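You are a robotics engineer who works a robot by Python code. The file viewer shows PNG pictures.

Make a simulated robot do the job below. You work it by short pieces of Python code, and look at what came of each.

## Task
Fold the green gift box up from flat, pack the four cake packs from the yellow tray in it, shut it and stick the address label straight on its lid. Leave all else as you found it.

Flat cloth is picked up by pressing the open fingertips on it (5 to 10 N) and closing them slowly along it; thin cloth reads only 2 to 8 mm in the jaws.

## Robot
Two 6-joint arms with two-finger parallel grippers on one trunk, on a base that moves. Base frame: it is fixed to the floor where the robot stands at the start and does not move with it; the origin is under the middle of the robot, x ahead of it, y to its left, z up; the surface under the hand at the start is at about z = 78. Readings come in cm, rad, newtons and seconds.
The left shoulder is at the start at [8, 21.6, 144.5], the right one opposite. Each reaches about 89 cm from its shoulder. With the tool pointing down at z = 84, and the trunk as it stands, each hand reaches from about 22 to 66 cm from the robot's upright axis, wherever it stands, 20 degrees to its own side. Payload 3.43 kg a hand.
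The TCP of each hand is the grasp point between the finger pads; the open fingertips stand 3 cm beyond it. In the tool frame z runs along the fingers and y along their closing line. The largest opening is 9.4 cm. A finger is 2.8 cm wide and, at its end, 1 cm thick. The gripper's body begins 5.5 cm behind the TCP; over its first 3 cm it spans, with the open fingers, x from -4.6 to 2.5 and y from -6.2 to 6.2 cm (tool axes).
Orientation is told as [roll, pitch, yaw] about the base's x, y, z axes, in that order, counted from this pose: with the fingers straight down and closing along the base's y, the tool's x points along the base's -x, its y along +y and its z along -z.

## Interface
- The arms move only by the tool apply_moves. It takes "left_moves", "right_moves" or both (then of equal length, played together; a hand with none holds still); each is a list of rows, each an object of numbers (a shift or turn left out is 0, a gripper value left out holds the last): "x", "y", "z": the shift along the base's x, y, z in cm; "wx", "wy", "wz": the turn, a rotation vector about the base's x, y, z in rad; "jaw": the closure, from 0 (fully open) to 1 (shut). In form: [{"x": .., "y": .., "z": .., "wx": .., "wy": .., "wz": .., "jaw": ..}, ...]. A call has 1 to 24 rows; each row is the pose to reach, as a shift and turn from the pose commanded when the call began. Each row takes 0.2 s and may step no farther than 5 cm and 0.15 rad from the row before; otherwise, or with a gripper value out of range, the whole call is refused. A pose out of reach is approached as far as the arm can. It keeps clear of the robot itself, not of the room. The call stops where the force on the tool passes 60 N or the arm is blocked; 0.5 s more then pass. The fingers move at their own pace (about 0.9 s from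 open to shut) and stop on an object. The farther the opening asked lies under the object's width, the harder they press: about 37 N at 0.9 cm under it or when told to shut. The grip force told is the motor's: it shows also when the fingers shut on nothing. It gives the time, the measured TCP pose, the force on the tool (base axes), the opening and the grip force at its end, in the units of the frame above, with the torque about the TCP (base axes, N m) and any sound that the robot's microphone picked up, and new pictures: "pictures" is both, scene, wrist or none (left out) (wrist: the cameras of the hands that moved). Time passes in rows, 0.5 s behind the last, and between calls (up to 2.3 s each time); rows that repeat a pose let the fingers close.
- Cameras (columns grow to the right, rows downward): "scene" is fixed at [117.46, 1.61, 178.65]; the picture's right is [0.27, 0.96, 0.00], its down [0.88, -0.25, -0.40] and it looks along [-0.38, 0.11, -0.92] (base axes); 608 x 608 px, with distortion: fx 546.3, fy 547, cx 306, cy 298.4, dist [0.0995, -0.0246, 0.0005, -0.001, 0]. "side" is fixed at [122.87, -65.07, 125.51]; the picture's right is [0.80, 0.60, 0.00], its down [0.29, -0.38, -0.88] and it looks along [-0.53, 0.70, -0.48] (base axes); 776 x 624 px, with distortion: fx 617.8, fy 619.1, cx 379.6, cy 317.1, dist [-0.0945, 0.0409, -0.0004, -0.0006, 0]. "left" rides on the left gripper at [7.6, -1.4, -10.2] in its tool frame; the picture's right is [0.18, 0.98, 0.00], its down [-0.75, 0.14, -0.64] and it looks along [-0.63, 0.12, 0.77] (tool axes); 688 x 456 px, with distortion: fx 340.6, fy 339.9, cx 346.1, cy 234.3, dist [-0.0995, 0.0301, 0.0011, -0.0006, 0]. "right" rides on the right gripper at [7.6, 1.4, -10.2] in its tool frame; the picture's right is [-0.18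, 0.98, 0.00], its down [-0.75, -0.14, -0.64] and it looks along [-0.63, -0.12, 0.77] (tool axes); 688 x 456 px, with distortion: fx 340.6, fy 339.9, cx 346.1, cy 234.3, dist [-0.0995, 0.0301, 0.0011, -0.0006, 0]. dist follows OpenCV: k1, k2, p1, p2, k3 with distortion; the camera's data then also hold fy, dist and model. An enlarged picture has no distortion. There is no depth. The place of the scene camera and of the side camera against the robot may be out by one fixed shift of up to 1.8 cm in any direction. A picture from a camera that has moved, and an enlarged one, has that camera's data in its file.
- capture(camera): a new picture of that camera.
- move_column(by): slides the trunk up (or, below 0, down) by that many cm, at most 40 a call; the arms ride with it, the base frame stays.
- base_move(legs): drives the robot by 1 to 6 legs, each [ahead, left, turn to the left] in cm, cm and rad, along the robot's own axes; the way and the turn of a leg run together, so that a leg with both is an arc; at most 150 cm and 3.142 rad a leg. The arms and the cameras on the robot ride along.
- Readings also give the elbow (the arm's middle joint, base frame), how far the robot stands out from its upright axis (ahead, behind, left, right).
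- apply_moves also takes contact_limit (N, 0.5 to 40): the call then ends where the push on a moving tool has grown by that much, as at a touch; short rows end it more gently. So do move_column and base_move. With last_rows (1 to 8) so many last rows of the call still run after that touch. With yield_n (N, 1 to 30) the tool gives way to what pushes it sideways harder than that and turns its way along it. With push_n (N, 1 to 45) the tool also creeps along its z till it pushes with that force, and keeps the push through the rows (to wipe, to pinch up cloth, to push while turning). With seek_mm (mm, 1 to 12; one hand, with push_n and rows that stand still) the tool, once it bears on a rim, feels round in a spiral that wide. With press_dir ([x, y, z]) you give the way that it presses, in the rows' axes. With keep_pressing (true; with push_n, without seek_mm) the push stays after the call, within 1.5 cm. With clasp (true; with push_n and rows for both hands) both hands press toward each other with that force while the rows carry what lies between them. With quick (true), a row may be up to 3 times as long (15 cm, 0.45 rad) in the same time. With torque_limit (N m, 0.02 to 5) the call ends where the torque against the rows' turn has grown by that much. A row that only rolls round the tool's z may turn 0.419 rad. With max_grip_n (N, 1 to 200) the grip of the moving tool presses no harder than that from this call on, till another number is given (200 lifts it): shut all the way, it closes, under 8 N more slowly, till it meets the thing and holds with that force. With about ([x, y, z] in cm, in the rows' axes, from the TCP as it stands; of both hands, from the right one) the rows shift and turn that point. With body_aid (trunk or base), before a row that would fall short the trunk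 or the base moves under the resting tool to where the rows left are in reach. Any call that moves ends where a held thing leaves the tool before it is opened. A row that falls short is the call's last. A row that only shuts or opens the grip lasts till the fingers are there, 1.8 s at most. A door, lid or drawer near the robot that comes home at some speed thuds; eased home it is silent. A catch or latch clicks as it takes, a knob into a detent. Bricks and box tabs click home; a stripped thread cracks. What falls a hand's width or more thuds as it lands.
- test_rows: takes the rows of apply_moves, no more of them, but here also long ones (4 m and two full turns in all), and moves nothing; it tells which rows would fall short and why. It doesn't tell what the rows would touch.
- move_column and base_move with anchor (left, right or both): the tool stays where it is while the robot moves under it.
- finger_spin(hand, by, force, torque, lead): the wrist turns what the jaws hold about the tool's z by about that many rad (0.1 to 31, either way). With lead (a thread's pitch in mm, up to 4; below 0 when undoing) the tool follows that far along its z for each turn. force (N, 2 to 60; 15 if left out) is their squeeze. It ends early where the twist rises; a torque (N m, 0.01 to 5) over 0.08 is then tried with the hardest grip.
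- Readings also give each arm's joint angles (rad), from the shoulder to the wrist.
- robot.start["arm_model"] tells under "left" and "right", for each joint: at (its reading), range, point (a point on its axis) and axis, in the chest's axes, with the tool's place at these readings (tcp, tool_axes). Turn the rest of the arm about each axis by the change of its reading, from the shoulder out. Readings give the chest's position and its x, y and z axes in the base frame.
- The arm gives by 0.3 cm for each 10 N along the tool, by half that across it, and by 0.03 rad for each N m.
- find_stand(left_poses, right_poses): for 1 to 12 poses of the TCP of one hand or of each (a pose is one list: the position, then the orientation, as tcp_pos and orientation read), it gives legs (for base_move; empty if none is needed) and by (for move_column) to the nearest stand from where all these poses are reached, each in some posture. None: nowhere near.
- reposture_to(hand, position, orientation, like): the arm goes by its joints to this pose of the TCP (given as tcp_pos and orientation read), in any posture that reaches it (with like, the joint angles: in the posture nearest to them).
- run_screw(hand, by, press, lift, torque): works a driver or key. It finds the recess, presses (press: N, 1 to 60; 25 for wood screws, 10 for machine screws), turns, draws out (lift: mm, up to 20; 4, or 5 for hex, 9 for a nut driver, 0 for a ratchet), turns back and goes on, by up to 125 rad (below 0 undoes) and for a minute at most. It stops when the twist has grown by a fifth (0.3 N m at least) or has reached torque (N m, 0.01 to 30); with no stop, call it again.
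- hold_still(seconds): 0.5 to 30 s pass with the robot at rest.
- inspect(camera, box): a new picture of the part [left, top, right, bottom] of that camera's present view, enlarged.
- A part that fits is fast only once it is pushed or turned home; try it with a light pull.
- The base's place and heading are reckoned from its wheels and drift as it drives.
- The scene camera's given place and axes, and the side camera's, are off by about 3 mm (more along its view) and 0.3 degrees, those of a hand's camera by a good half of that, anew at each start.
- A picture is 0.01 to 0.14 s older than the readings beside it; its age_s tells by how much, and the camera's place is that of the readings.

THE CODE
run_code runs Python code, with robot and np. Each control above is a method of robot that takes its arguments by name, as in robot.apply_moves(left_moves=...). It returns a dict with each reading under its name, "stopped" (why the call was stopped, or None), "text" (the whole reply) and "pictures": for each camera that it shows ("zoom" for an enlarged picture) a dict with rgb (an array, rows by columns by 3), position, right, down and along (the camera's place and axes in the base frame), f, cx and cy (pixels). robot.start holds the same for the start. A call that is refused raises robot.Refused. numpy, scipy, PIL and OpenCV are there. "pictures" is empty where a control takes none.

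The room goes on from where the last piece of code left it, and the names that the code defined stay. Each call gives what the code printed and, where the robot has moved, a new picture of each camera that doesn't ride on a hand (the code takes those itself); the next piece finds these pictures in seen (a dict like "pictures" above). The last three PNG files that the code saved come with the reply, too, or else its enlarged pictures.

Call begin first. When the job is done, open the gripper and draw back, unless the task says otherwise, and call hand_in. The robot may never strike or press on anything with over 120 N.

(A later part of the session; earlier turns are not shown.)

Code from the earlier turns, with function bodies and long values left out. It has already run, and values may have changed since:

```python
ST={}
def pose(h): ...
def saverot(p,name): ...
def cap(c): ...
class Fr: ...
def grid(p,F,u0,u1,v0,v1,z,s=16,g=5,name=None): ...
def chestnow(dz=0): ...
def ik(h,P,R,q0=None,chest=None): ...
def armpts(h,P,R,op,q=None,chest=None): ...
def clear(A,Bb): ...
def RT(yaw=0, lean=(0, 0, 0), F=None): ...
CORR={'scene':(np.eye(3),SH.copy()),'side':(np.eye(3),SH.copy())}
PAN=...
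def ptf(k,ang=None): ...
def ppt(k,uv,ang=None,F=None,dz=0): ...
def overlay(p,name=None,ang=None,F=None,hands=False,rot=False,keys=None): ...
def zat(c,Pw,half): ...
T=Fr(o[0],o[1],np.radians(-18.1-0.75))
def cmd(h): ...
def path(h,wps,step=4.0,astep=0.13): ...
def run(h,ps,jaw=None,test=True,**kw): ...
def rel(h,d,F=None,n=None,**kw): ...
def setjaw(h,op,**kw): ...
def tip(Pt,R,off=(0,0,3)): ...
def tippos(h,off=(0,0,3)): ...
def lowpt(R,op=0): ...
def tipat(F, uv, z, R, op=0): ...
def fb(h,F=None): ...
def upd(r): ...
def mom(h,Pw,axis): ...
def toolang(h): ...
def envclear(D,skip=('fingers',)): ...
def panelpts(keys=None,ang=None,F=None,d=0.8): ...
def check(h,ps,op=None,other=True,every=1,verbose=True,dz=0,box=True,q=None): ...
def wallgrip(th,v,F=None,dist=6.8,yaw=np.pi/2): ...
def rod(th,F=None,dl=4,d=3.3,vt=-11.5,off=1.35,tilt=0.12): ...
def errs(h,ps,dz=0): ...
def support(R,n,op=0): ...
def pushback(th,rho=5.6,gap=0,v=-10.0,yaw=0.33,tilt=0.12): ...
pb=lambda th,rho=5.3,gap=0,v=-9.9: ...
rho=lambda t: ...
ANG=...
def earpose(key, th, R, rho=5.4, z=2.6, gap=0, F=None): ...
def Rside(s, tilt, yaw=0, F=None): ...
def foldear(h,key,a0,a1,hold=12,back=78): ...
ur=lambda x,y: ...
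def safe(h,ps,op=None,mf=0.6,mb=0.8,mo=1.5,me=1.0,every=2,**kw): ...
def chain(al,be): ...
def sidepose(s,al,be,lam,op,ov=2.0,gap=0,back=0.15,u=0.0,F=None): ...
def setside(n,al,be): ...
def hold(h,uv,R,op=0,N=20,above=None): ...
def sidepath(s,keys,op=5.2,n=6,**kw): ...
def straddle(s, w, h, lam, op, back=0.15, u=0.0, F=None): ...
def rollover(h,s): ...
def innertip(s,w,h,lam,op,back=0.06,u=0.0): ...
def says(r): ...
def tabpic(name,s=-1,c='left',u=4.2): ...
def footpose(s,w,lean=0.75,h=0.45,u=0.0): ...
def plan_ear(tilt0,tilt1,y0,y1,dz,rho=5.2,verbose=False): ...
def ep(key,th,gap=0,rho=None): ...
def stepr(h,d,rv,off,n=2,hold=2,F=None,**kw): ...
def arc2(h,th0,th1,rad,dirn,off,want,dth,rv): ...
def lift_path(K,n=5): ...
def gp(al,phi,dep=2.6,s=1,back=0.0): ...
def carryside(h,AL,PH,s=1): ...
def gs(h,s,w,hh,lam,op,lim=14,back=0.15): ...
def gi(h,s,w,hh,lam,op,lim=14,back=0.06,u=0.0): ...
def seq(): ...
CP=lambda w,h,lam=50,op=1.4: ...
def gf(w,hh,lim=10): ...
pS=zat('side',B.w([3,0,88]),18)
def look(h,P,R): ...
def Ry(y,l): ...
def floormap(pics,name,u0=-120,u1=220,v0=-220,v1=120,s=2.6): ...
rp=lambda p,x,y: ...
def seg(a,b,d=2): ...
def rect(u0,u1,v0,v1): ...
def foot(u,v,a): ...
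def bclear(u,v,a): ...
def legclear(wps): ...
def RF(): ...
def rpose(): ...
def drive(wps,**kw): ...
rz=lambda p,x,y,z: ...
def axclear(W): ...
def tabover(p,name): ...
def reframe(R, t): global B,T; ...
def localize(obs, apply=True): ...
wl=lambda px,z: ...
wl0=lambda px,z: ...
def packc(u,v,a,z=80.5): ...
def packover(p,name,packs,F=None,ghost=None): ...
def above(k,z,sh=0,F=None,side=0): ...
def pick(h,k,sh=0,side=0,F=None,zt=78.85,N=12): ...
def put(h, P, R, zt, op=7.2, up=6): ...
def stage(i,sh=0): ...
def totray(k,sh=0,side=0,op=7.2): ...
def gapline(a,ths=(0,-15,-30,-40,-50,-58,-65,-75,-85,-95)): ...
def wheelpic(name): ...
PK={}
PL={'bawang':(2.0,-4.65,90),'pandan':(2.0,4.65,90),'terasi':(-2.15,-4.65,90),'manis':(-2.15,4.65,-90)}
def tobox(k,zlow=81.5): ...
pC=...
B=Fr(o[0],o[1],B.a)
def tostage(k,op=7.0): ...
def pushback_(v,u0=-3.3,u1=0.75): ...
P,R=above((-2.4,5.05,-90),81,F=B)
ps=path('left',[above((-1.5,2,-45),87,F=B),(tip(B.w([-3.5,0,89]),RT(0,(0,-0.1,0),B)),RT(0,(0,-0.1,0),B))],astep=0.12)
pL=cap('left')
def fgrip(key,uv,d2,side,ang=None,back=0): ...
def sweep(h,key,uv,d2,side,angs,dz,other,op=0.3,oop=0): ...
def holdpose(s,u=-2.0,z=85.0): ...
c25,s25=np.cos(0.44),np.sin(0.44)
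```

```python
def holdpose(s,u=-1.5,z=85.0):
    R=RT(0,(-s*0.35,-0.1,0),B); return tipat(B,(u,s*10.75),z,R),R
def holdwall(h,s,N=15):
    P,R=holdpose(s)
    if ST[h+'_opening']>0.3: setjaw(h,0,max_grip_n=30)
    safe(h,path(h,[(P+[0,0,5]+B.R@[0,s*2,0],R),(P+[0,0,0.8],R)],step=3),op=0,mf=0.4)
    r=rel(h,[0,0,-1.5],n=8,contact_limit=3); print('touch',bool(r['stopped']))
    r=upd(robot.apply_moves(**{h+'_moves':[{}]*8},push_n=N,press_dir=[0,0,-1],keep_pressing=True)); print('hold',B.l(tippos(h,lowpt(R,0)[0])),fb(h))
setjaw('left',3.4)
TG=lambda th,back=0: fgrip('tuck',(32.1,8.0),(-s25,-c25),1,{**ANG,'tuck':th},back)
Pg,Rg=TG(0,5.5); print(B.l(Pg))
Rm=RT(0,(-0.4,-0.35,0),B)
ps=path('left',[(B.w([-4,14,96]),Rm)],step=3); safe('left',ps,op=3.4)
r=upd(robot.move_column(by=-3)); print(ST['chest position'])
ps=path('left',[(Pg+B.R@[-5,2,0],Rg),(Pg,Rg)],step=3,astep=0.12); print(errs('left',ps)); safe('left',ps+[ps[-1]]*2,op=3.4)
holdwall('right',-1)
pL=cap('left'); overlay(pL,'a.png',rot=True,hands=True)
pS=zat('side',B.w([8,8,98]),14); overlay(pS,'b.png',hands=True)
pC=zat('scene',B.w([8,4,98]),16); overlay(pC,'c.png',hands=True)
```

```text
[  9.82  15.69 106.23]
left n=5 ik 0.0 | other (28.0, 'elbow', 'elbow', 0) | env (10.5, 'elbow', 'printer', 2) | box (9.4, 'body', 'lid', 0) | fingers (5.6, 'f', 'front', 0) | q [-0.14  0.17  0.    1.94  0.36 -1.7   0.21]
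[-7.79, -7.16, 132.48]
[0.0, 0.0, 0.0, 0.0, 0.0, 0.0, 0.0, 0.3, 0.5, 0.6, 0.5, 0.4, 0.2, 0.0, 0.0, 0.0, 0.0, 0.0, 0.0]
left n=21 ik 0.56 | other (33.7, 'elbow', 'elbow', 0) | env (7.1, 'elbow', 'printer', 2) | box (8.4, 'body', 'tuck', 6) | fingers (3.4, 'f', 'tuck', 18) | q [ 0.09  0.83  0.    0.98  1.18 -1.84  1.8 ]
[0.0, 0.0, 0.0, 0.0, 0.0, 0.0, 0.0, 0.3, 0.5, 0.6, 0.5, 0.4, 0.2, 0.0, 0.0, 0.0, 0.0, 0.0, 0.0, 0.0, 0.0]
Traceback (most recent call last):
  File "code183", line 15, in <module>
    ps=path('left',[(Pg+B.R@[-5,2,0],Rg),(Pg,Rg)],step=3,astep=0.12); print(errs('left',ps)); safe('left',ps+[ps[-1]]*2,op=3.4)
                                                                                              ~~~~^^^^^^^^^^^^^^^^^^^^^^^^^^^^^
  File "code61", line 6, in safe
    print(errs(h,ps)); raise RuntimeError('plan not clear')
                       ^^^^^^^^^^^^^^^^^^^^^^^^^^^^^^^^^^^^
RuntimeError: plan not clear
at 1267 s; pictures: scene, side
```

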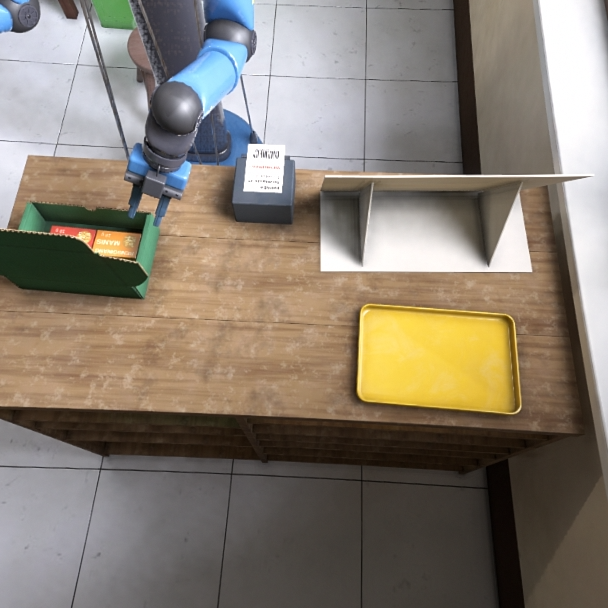

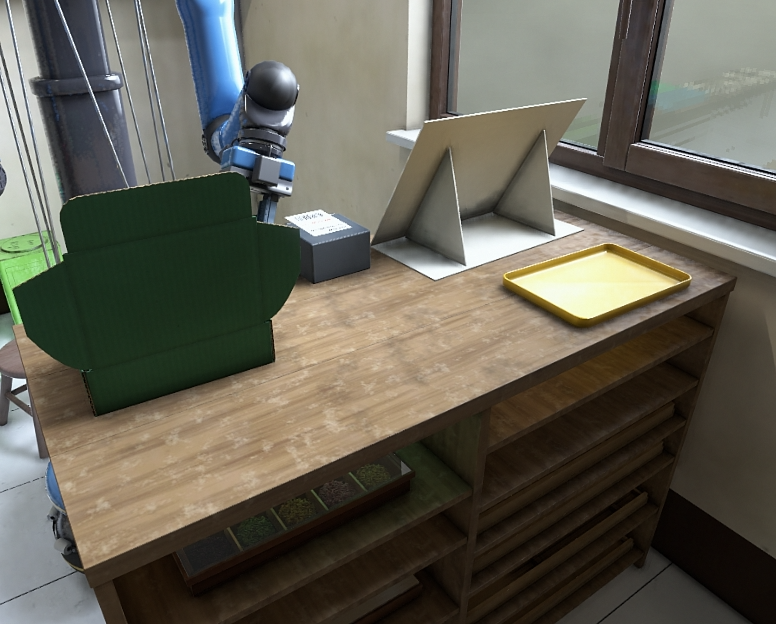

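```python
ps=path('left',[TG(50,7),TG(25,6.5),TG(0,5.5)],step=3,astep=0.12); print(errs('left',ps)); safe('left',ps+[ps[-1]]*2,op=3.4)
holdwall('right',-1)
pL=cap('left'); overlay(pL,'a.png',rot=True,hands=True)
pS=zat('side',B.w([8,8,98]),14); overlay(pS,'b.png',hands=True)
pC=zat('scene',B.w([8,4,98]),16); overlay(pC,'c.png',hands=True)
```

```text
[0.0, 0.0, 0.0, 0.0, 0.0, 0.0, 0.0, 0.0, 0.0, 0.0, 0.0, 0.0, 0.0, 0.0, 0.0, 0.0, 0.0, 0.0, 0.0, 0.0]
left n=22 ik 0.0 | other (33.9, 'elbow', 'elbow', 0) | env (7.1, 'elbow', 'printer', 2) | box (10.3, 'body', 'tuck', 4) | fingers (3.4, 'f', 'tuck', 18) | q [ 0.09  0.83  0.    0.98  1.18 -1.84  1.8 ]
right n=11 ik 0.33 | other (24.2, 'body', 'fingers', 10) | env (14.2, 'body', 'table', 10) | box (6.7, 'body', 'dustR', 10) | fingers (1.1, 'f', 'outR', 10) | q [ 0.08  0.26  0.    1.73  0.37 -1.88  0.12]
[0.0, 0.0, 0.0, 0.0, 0.2, 0.3, 0.3, 0.2, 0.0, 0.0, 0.0]
Traceback (most recent call last):
  File "code184", line 2, in <module>
    holdwall('right',-1)
    ~~~~~~~~^^^^^^^^^^^^
  File "code183", line 6, in holdwall
    safe(h,path(h,[(P+[0,0,5]+B.R@[0,s*2,0],R),(P+[0,0,0.8],R)],step=3),op=0,mf=0.4)
    ~~~~^^^^^^^^^^^^^^^^^^^^^^^^^^^^^^^^^^^^^^^^^^^^^^^^^^^^^^^^^^^^^^^^^^^^^^^^^^^^
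  File "code61", line 6, in safe
    print(errs(h,ps)); raise RuntimeError('plan not clear')
                       ^^^^^^^^^^^^^^^^^^^^^^^^^^^^^^^^^^^^
RuntimeError: plan not clear
at 1274 s; pictures: scene, side
```

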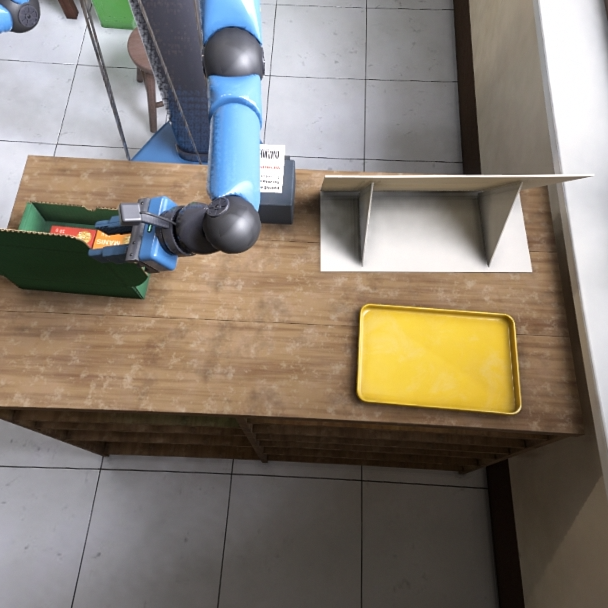

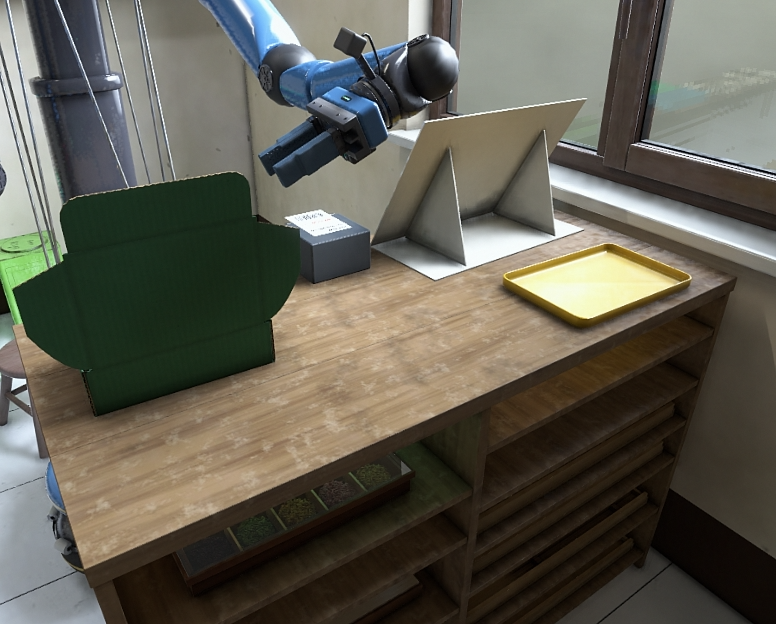

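```python
def holdpose(s,u=-1.5,z=85.0):
    R=RT(0,(-s*0.35,-0.2,0),B); return tipat(B,(u,s*10.75),z,R),R
def holdwall(h,s,N=15,up=3.5):
    P,R=holdpose(s)
    if ST[h+'_opening']>0.3: setjaw(h,0,max_grip_n=30)
    safe(h,path(h,[(P+[0,0,up]+B.R@[0,s*2,0],R),(P+[0,0,0.8],R)],step=3),op=0,mf=0.4)
    r=rel(h,[0,0,-1.5],n=8,contact_limit=3); print('touch',bool(r['stopped']))
    r=upd(robot.apply_moves(**{h+'_moves':[{}]*8},push_n=N,press_dir=[0,0,-1],keep_pressing=True)); print('hold',B.l(tippos(h,lowpt(R,0)[0])),fb(h))
holdwall('right',-1)
pL=cap('left'); overlay(pL,'a.png',rot=True,hands=True)
pS=zat('side',B.w([8,8,98]),14); overlay(pS,'b.png',hands=True)
pC=zat('scene',B.w([8,4,98]),16); overlay(pC,'c.png',hands=True)
```

```text
right n=11 ik 0.0 | other (24.6, 'body', 'fingers', 10) | env (13.9, 'body', 'table', 10) | box (7.7, 'body', 'dustR', 10) | fingers (1.1, 'f', 'outR', 10) | q [ 0.08  0.2   0.    1.81  0.36 -1.79  0.1 ]
touch True
hold [ -2.69 -11.59  84.57] [-1.84  0.53 11.9 ]
at 1281 s; pictures: scene, side, a.png, b.png, c.png
```

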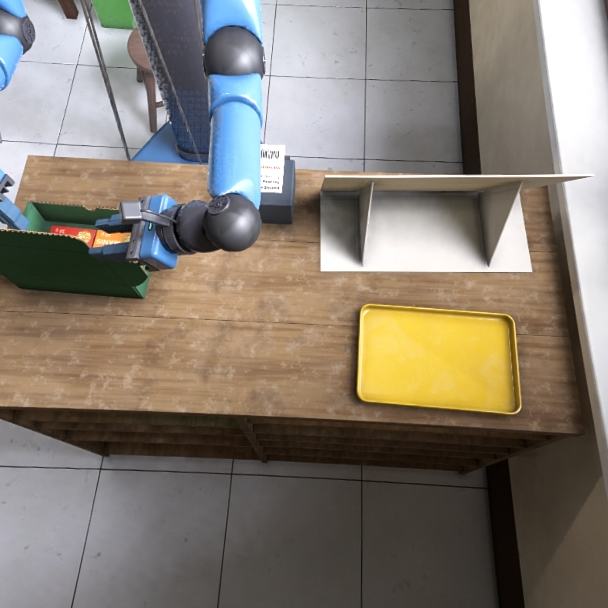

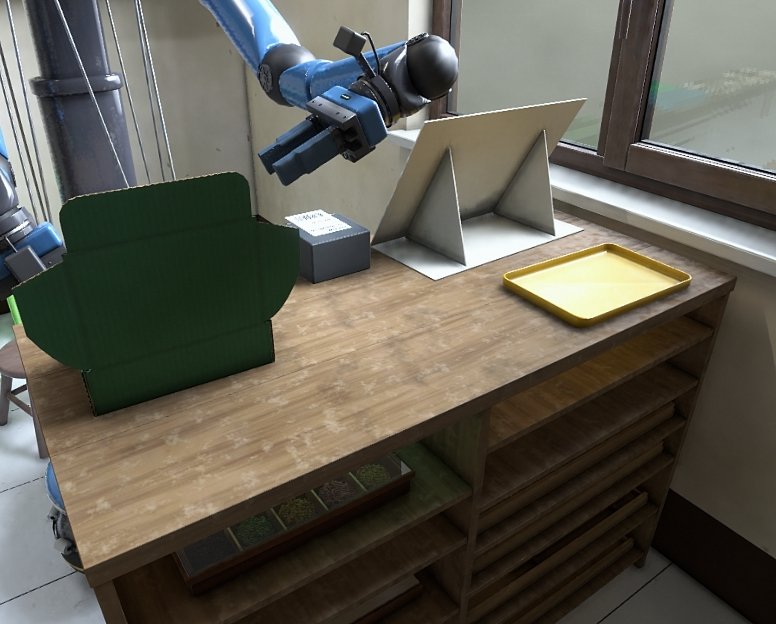

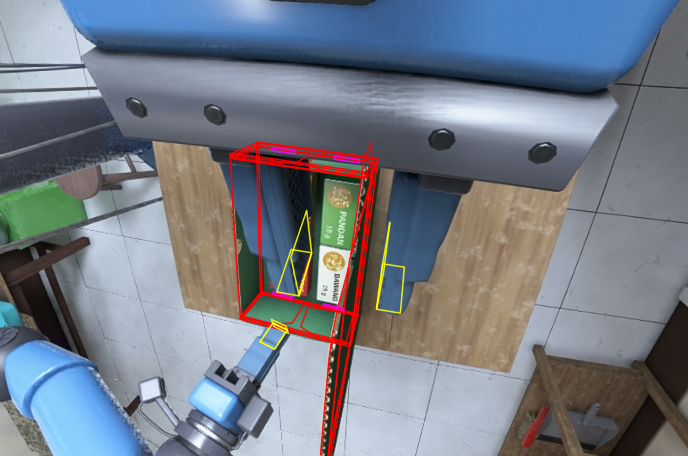

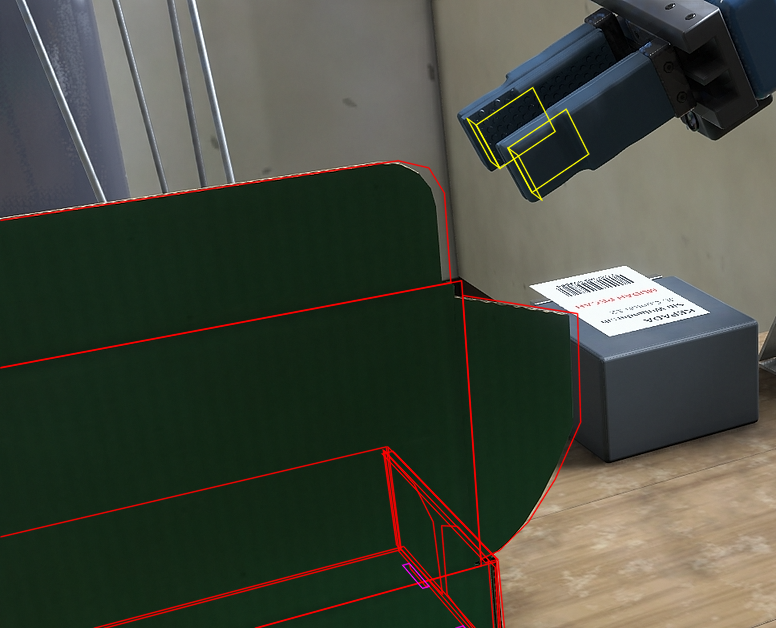

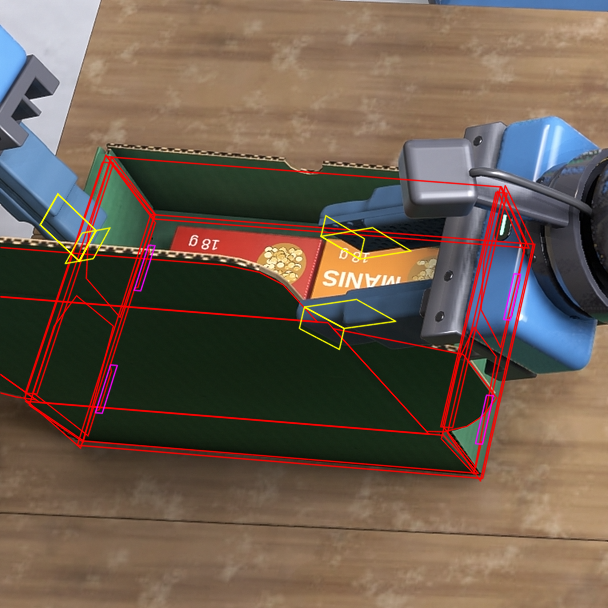

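```python
d_=B.R@np.array([0.4,0.12,0]); T=Fr(T.o[0]+d_[0],T.o[1]+d_[1],T.a)
for c_ in CORR: CORR[c_]=(CORR[c_][0],CORR[c_][1]+d_)
def hinge(key):
    par,hp,ax,_=PAN[key]; R,t=ptf(par,ANG); return ppt(par,hp,None,None,-0.15)[0],B.R@R@np.array(ax,float)
def turn(h,key,a0,a1,dth=7.5,k=0.012,lim=14):
    Hh,ax=hinge(key); P,R=pose(h)
    if key not in OFFH: 
        Hn=Hh+ax*((P-Hh)@ax); OFFH[key]=R.T@(Hn-P)
    off=OFFH[key]; n=int(np.ceil(abs(a1-a0)/dth)); da=(a1-a0)/n; nl=B.R@ptf('lid',ANG)[0][:,2]
    for i in range(n):
        f=np.array(ST[h+'_contact_force'],float); f=f-nl*(f@nl); d=np.clip(f*k,-0.12,0.12) if np.linalg.norm(f)>1.5 else np.zeros(3)
        rv=ax*np.radians(da); ab=pose(h)[1]@off
        rows=[dict(x=d[0]*j/2,y=d[1]*j/2,z=d[2]*j/2,wx=rv[0]*j/2,wy=rv[1]*j/2,wz=rv[2]*j/2) for j in (1,2,2,2)]
        t=robot.test_rows(**{h+'_moves':rows},about=[float(x) for x in ab])['text'] if False else ''
        r=upd(robot.apply_moves(**{h+'_moves':rows},about=[float(x) for x in ab])); ANG[key]=a0+da*(i+1)
        print(f'{ANG[key]:.0f} F',fb(h).round(1),'M %.2f'%mom(h,tippos(h,off),ax),'op',ST[h+'_opening'],says(r))
        if r['stopped'] or np.linalg.norm(fb(h))>lim or 'reach' in r['text']: return False
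    return True
OFFH={}
ps=path('left',[TG(0,0)],step=1); r=run('left',ps+[ps[-1]]*2,contact_limit=3); print(r['stopped'],fb('left'))
if not r['stopped']:
    setjaw('left',0,max_grip_n=30); upd(robot.hold_still(seconds=0.6)); print(ST['left_opening'],ST['left_grip_force'],fb('left'))
    ok=turn('left','tuck',0,60)
    pS=zat('side',B.w([6,4,97]),14); overlay(pS,'b.png',hands=True); print(fb('right'))
```

```text
None [-0.07  0.07 -0.16]
0.2 37.4 [-0.1   0.82  0.63]
8 F [-1.2 -1.7 -0.1] M -0.09 op 0.2 []
15 F [-1.6 -1.7  0.3] M -0.20 op 0.2 []
22 F [-2.  -1.2  0.3] M -0.21 op 0.19 []
30 F [-2.4 -1.7 -0. ] M -0.33 op 0.19 []
38 F [-1.9 -1.1 -0.2] M -0.30 op 0.19 []
45 F [-1.7 -1.8  0.5] M -0.36 op 0.19 []
52 F [-1.6 -1.4  0.1] M -0.35 op 0.19 []
60 F [-1.9 -1.   0.2] M -0.23 op 0.19 []
[-0.69 -0.14 14.67]
at 1294 s; pictures: scene, side, b.png
```

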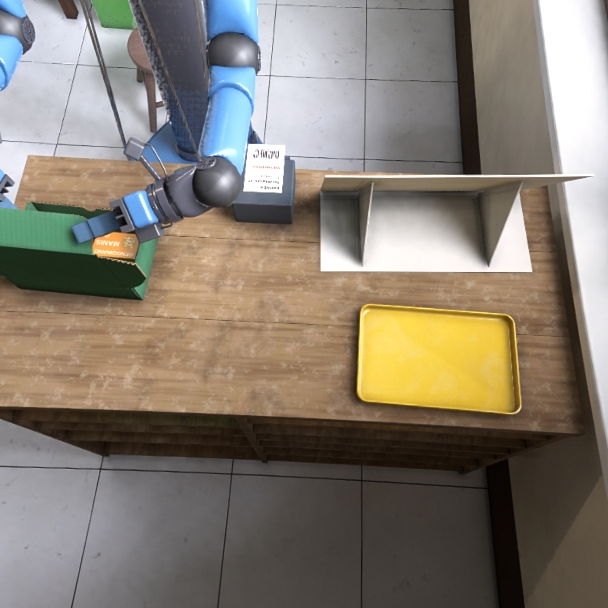

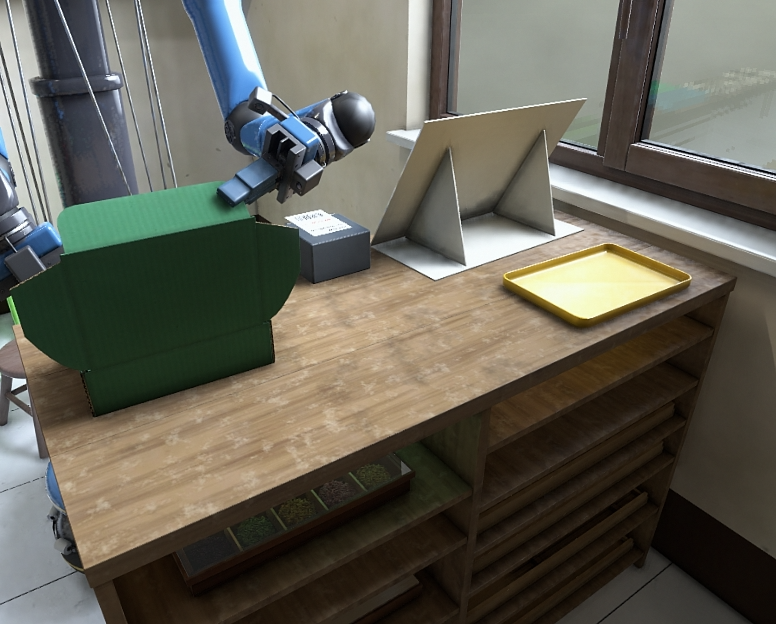

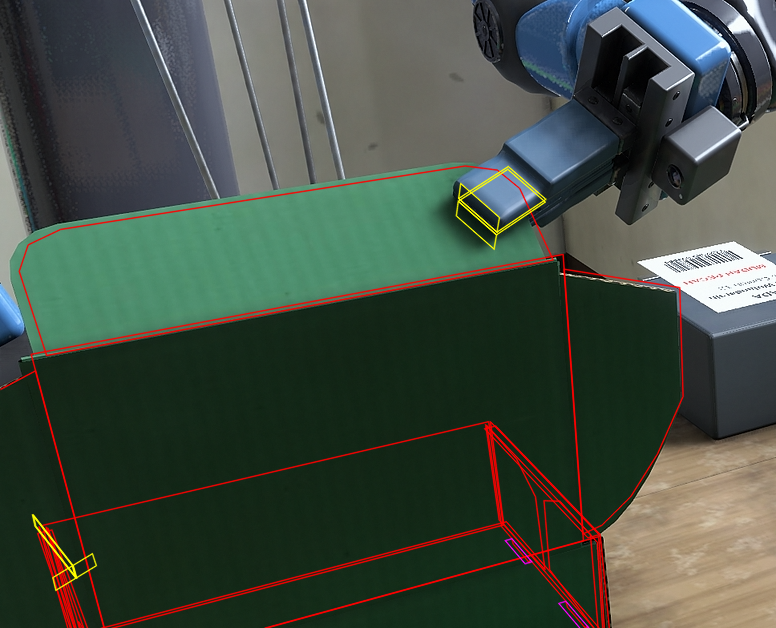

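```python
ok=turn('left','tuck',60,98); 
if ok:
    turn('left','tuck',98,68)
    setjaw('left',3.4); upd(robot.hold_still(seconds=0.5))
    P,R=cmd('left'); ps=path('left',[(P-R[:,2]*5.5,R)],step=1.2); r=run('left',ps+[ps[-1]]*2,contact_limit=3); print(r['stopped'])
    pS=zat('side',B.w([6,4,97]),14); overlay(pS,'b.png',hands=True); pL=cap('left'); overlay(pL,'a.png',rot=True,hands=True)
```

```text
66 F [-1.6 -2.1 -0.1] M -0.24 op 0.19 []
73 F [-2.  -1.6  0.3] M -0.30 op 0.19 []
79 F [-1.4 -1.8 -0.1] M -0.35 op 0.19 []
85 F [-1.8 -2.1  0. ] M -0.34 op 0.19 []
92 F [-1.9 -2.3  0.1] M -0.34 op 0.19 []
98 F [-1.3 -1.5 -0.2] M -0.30 op 0.19 []
90 F [-0.9 -0.2 -0.3] M -0.26 op 0.23 []
83 F [-0.2 -0.5  0.1] M -0.20 op 0.23 []
76 F [-0.  -1.6 -0.2] M -0.15 op 0.23 []
68 F [-0.1 -1.1  0.2] M -0.10 op 0.23 []
None
at 1308 s; pictures: scene, side, b.png, a.png
```

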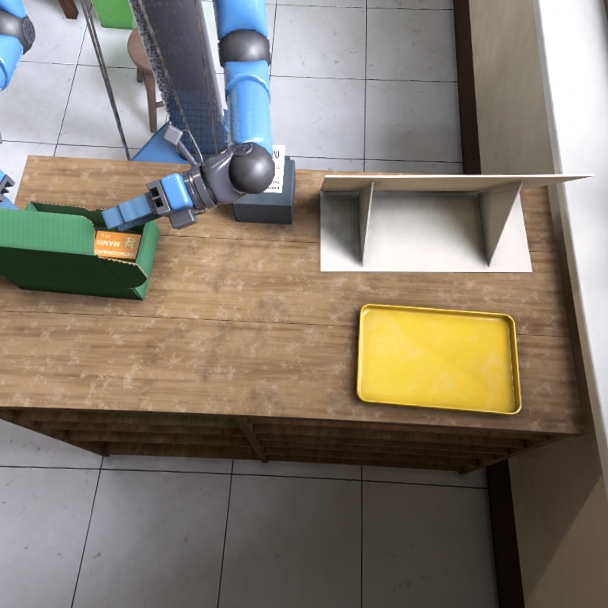

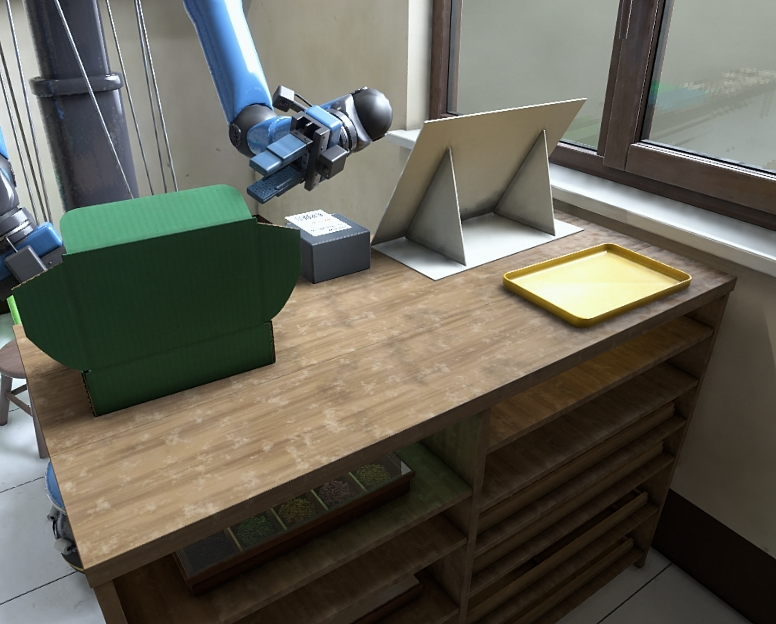

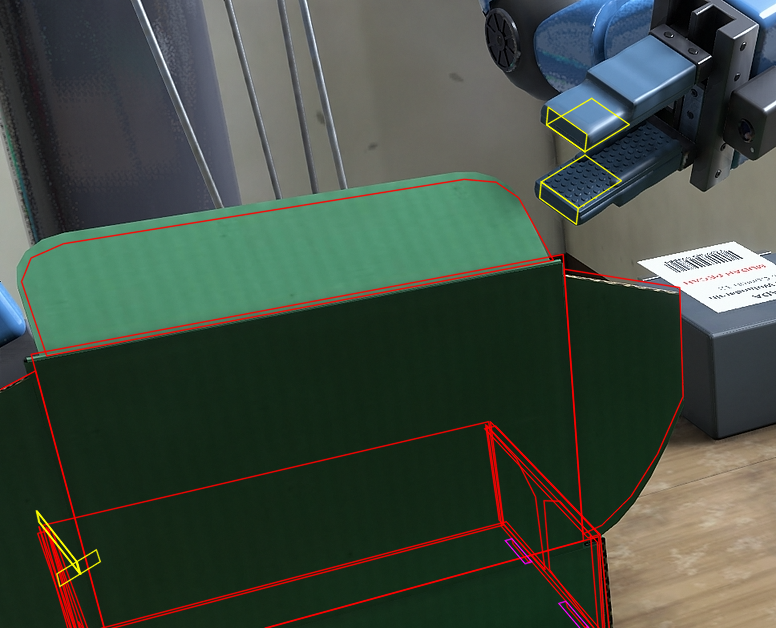

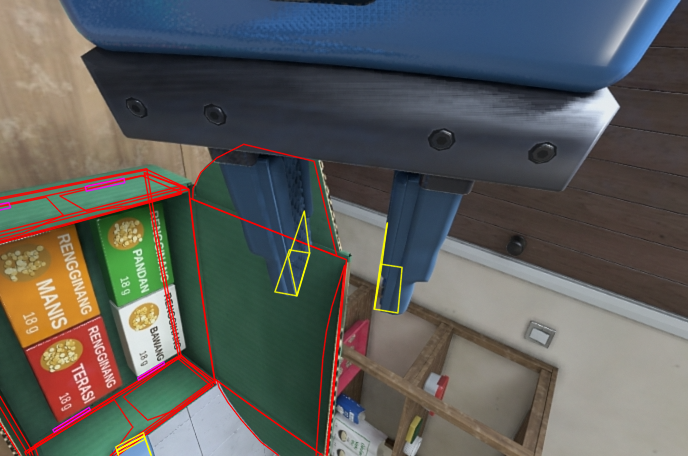

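```python
ANG['tuck']=64
DG=lambda s,th,back=0: fgrip('dustL' if s>0 else 'dustR',(23.0,s*14.4),(-0.5,-s*0.866),-s,{**ANG,('dustL' if s>0 else 'dustR'):th},back)
P,R=cmd('left')
ps=path('left',[(P+B.R@[-2,3,0],R),DG(1,45,7),DG(1,20,6),DG(1,0,4.5)],step=3,astep=0.12); print(errs('left',ps)); safe('left',ps+[ps[-1]]*2,op=3.4,me=2.5)
pS=zat('side',B.w([8,12,92]),12); overlay(pS,'b.png',hands=True); pL=cap('left'); overlay(pL,'a.png',rot=True,hands=True)
sweep('left','dustL',(23.0,14.4),(-0.5,-0.866),-1,(0,40,80,105,122),0,pose('right'))
```

```text
[0.0, 0.0, 0.0, 0.0, 0.0, 0.0, 0.0, 0.0, 0.0, 0.0, 0.0, 0.0, 0.0, 0.0, 0.0, 0.0, 0.0, 0.0, 0.0, 0.0, 0.0, 0.0, 0.0, 0.0, 0.0]
left n=27 ik 0.0 | other (23.1, 'fingers', 'body', 0) | env (3.7, 'wrist', 'board8', 2) | box (9.7, 'body', 'dustL', 24) | fingers (2.2, 'f', 'dustL', 24) | q [ 0.16  0.85  0.    0.71  1.03 -1.8  -1.62]
  0 0.0 other (24.2, 'fingers', 'body') env (7.8, 'fore', 'board8') box (3.1, 'fingers', 'lid') [ 0.1   0.81  0.    0.71  1.03 -1.72 -1.62]
  40 0.0 other (22.2, 'fingers', 'body') env (7.2, 'cam', 'printer') box (3.1, 'fingers', 'lid') [ 0.03  0.28  0.    1.66  0.81 -1.34 -0.87]
  80 0.0 other (16.4, 'body', 'body') env (9.4, 'fore', 'printer') box (3.1, 'fingers', 'lid') [-0.34  0.1   0.    1.91 -0.09 -1.05  0.11]
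  105 0.0 other (10.7, 'body', 'body') env (10.2, 'elbow', 'printer') box (2.8, 'fingers', 'lid') [-0.57  0.21  0.    1.76 -0.67 -1.25  0.73]
  122 0.0 other (5.2, 'cam', 'body') env (11.8, 'elbow', 'printer') box (2.0, 'body', 'tuck') [-0.66  0.37  0.    1.53 -0.89 -1.46  1.04]
  holder err 0.0 [ 0.08  0.19  0.    1.78  0.36 -1.75  0.08] (6.7, 'body', 'tuck')
at 1314 s; pictures: scene, side, b.png, a.png
```

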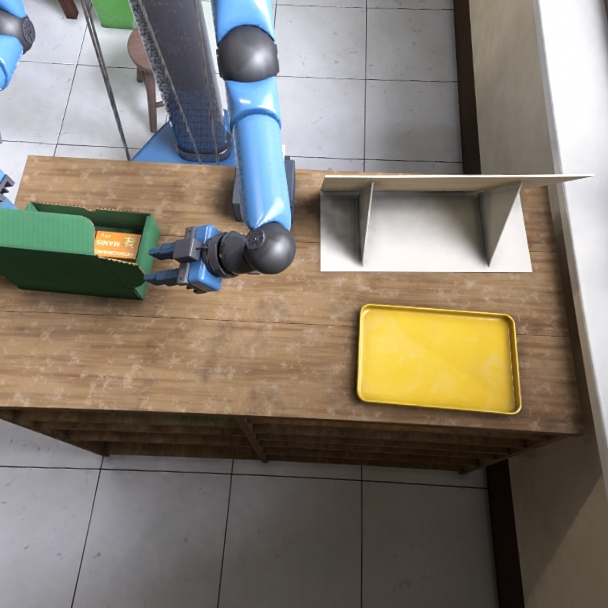

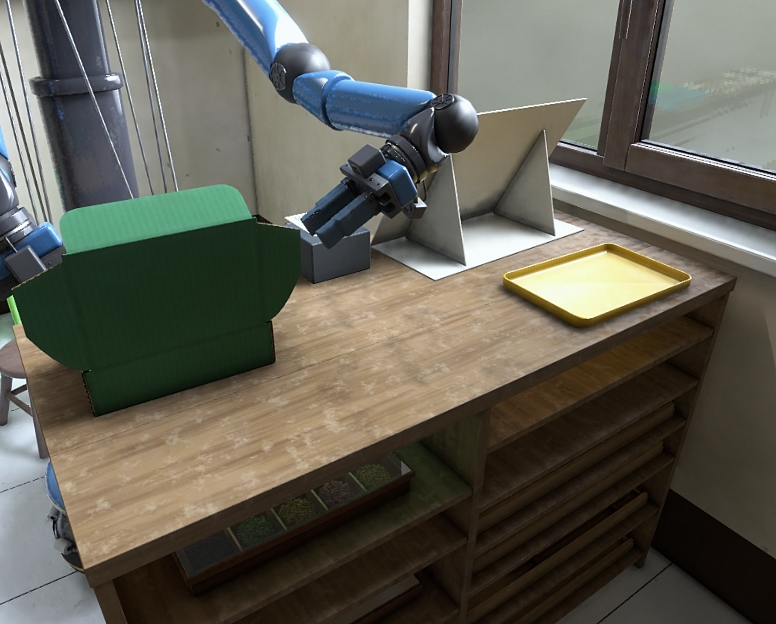

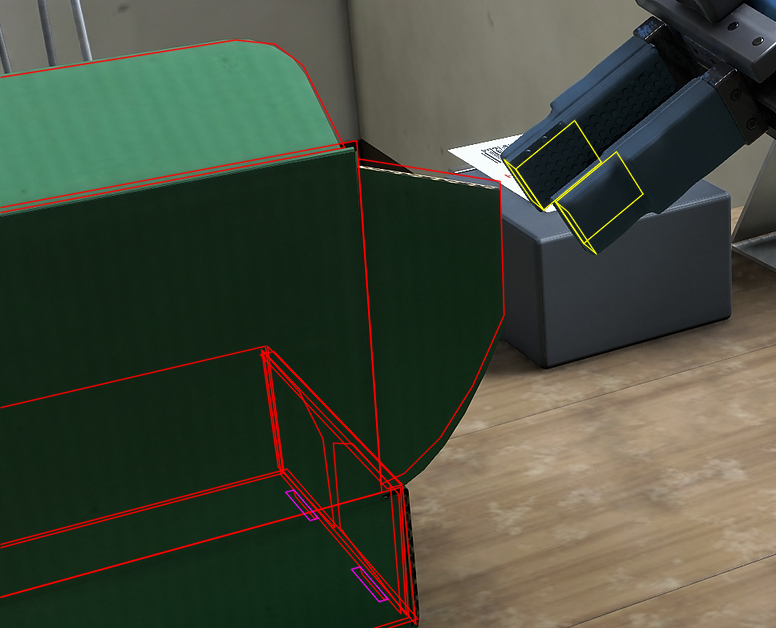

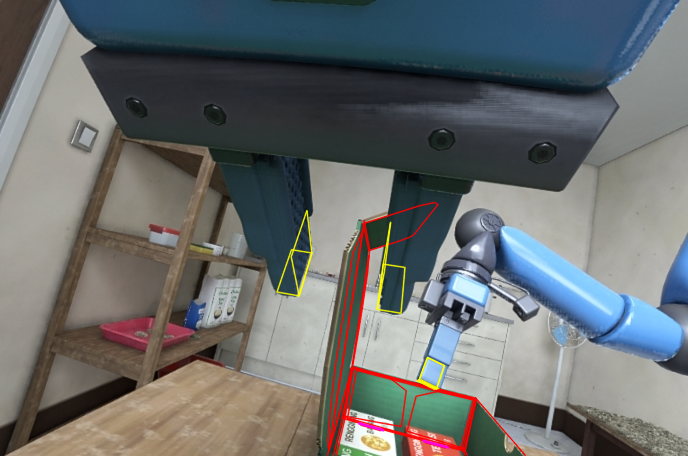

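```python
ps=path('left',[DG(1,0,0)],step=1); r=run('left',ps+[ps[-1]]*2,contact_limit=3); print(r['stopped'],fb('left'))
if not r['stopped']:
    setjaw('left',0,max_grip_n=30); upd(robot.hold_still(seconds=0.6)); print(ST['left_opening'],ST['left_grip_force'],fb('left'))
    ok=turn('left','dustL',0,120,lim=10)
    if ok:
        upd(robot.hold_still(seconds=12)); ok=turn('left','dustL',120,96,dth=6)
    print(fb('right'))
    pC=zat('scene',B.w([5,4,92]),16); overlay(pC,'c.png',hands=True); pL=cap('left'); overlay(pL,'a.png',rot=True,hands=True)
```

```text
None [ 0.31 -0.13  0.64]
0.63 33.3 [-0.52 -0.98 -0.02]
8 F [ 0.  -0.8 -0.5] M -0.06 op 0.63 []
15 F [0.4 1.1 0.2] M -0.06 op 0.57 []
22 F [0.5 2.4 1.1] M -0.11 op 0.57 []
30 F [-0.2  1.3  0.5] M -0.13 op 0.57 []
38 F [0.3 1.9 1.2] M -0.14 op 0.57 []
45 F [0.1 1.9 0.7] M -0.17 op 0.57 []
52 F [0.2 2.3 0.3] M -0.17 op 0.57 []
60 F [-0.6  0.5  0.1] M -0.11 op 0.57 []
68 F [-0.3  0.2 -0.7] M -0.14 op 0.57 []
75 F [-0.2  0.1 -0.2] M -0.09 op 0.57 []
82 F [-0.9  0.5 -0.5] M -0.08 op 0.57 []
90 F [-0.6 -0.3 -0.5] M -0.09 op 0.57 []
98 F [-0.2  0.4 -0.5] M -0.08 op 0.57 []
105 F [-0.2 -0.9 -1. ] M -0.10 op 0.58 []
112 F [ 0.2 -0.  -0.7] M -0.12 op 0.57 []
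120 F [ 0.1 -0.1 -0.5] M -0.11 op 0.57 []
114 F [-0.7 -1.  -0.3] M -0.01 op 0.57 []
108 F [ 0.2 -0.  -1.3] M -0.01 op 0.57 []
102 F [ 0.5  0.  -0.5] M 0.02 op 0.57 []
96 F [-0.4  0.1 -0.3] M 0.01 op 0.57 []
[ 0.4   1.2  14.62]
at 1350 s; pictures: scene, side, c.png, a.png
```

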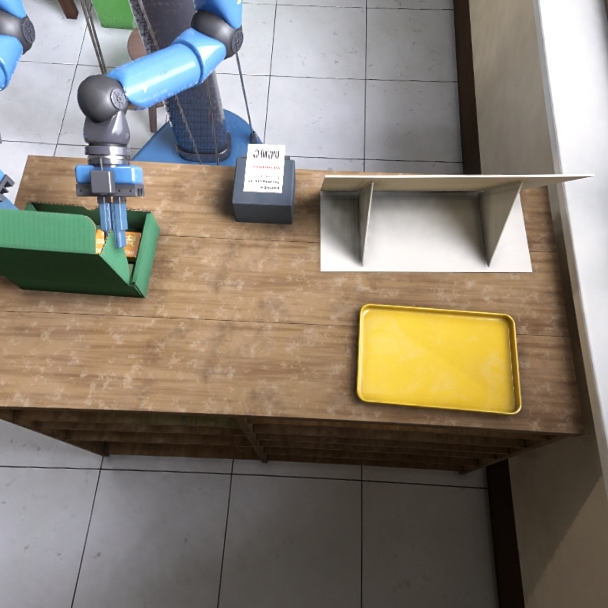

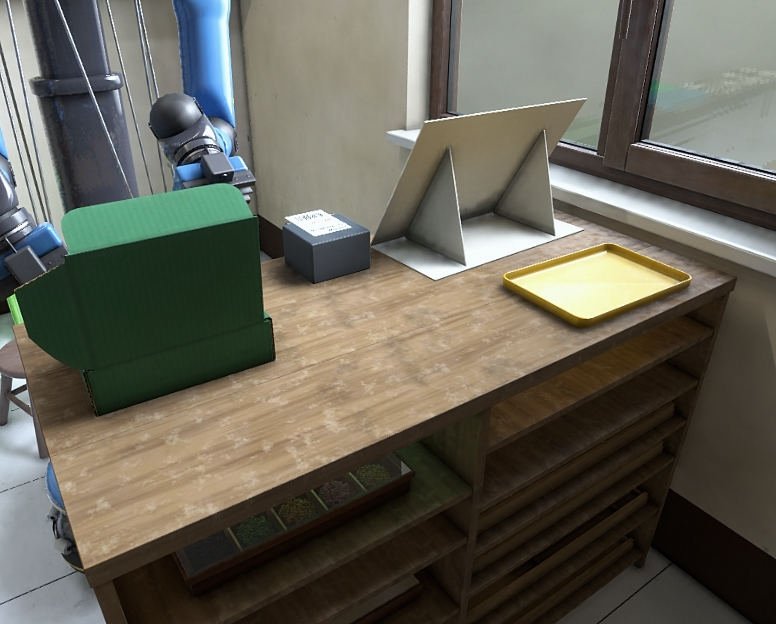

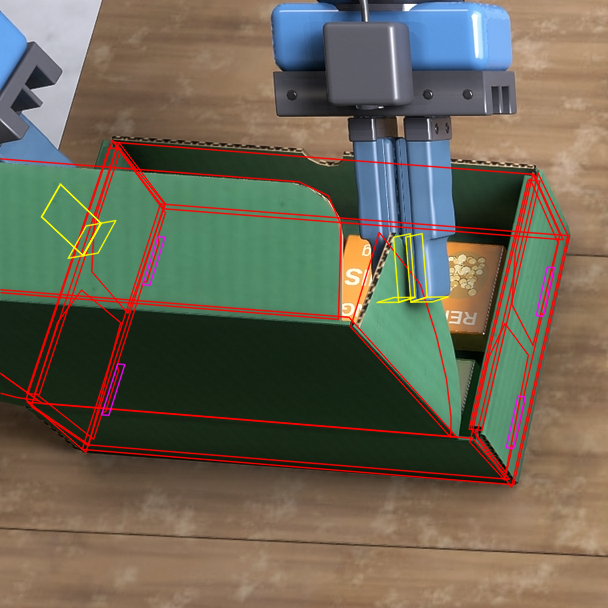

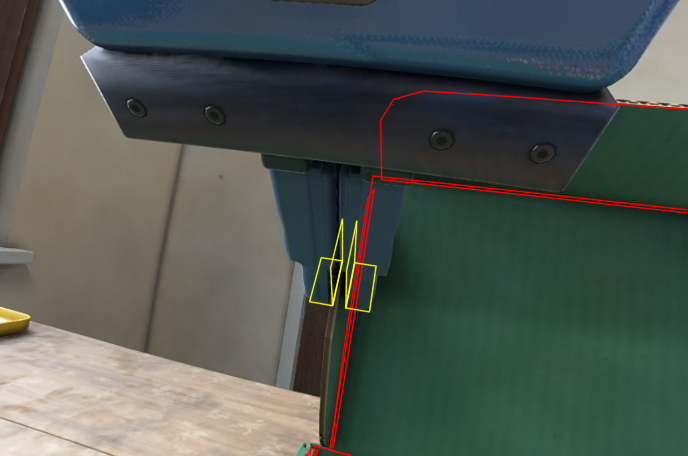

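```python
setjaw('left',3.4); upd(robot.hold_still(seconds=0.5))
P,R=cmd('left'); ps=path('left',[(P-R[:,2]*6+B.R@[0,0.8,0],R)],step=1.2); r=run('left',ps+[ps[-1]]*2,contact_limit=3); print(r['stopped'])
upd(robot.hold_still(seconds=3)); ANG['dustL']=90
pC=zat('scene',B.w([5,7,92]),12); overlay(pC,'c.png'); pL=cap('left'); overlay(pL,'a.png',rot=True)
```

```text
None
at 1357 s; pictures: scene, side, c.png, a.png
```

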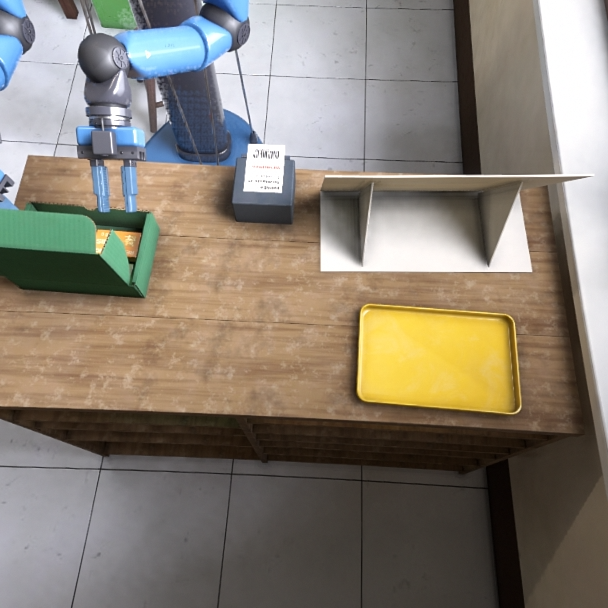

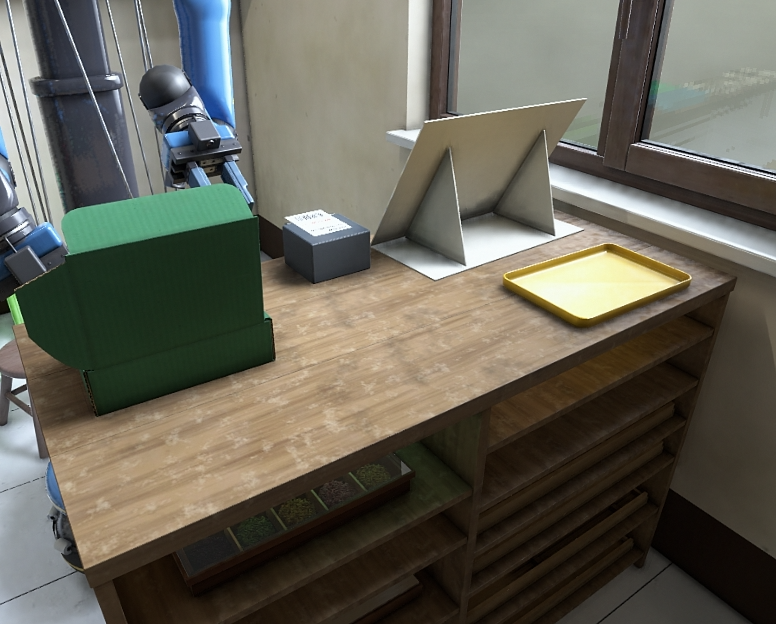

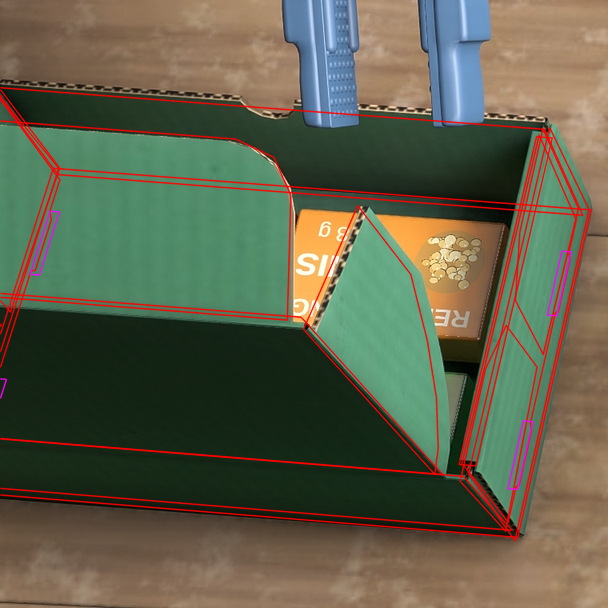

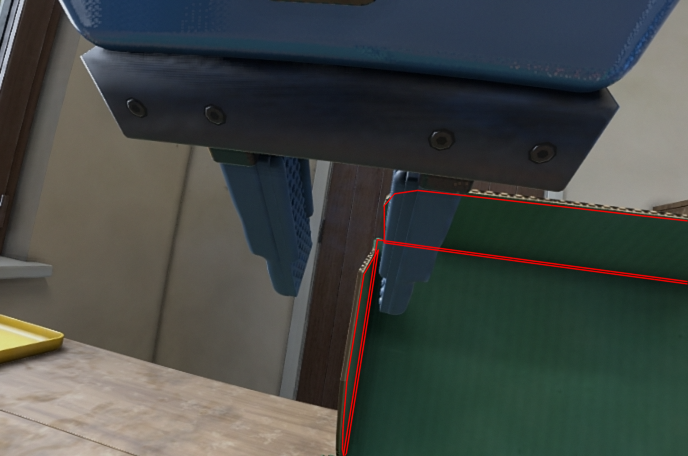

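```python
DG=lambda s,th,back=0: fgrip('dustL' if s>0 else 'dustR',(23.2,s*14.8),(-0.5,-s*0.866),-s,{**ANG,('dustL' if s>0 else 'dustR'):th},back)
OFFH.pop('dustL')
ps=path('left',[DG(1,90,4),DG(1,90,0)],step=1); r=run('left',ps+[ps[-1]]*2,contact_limit=3); print(r['stopped'],fb('left'))
if not r['stopped']:
    setjaw('left',0,max_grip_n=30); upd(robot.hold_still(seconds=0.6)); print(ST['left_opening'],ST['left_grip_force'],fb('left'))
    ok=turn('left','dustL',90,121,lim=10)
    if ok:
        upd(robot.hold_still(seconds=14)); ok=turn('left','dustL',121,97,dth=8)
        setjaw('left',3.4); upd(robot.hold_still(seconds=0.5))
        P,R=cmd('left'); ps=path('left',[(P-R[:,2]*6+B.R@[0,0.8,0],R)],step=1.2); r=run('left',ps+[ps[-1]]*2,contact_limit=3); print(r['stopped'])
upd(robot.hold_still(seconds=3)); ANG['dustL']=95
pC=zat('scene',B.w([5,7,92]),12); overlay(pC,'c.png'); pL=cap('left'); overlay(pL,'a.png',rot=True)
```

```text
None [-0.24 -0.09  0.27]
0.16 36.6 [-0.32  2.48  1.1 ]
96 F [-0.2  0.8  1.3] M -0.02 op 0.16 []
102 F [ 0.6  0.7 -0. ] M -0.00 op 0.16 []
109 F [-0.1  1.9 -0.1] M -0.10 op 0.16 []
115 F [1.2 1.4 0. ] M -0.03 op 0.16 []
121 F [0.9 2.5 0.2] M -0.12 op 0.16 []
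113 F [-0.2  1.9  1. ] M -0.10 op 0.16 []
105 F [0.8 1.3 0.9] M 0.02 op 0.16 []
97 F [0.5 0.1 0.3] M 0.02 op 0.16 []
None
at 1391 s; pictures: scene, side, c.png, a.png
```

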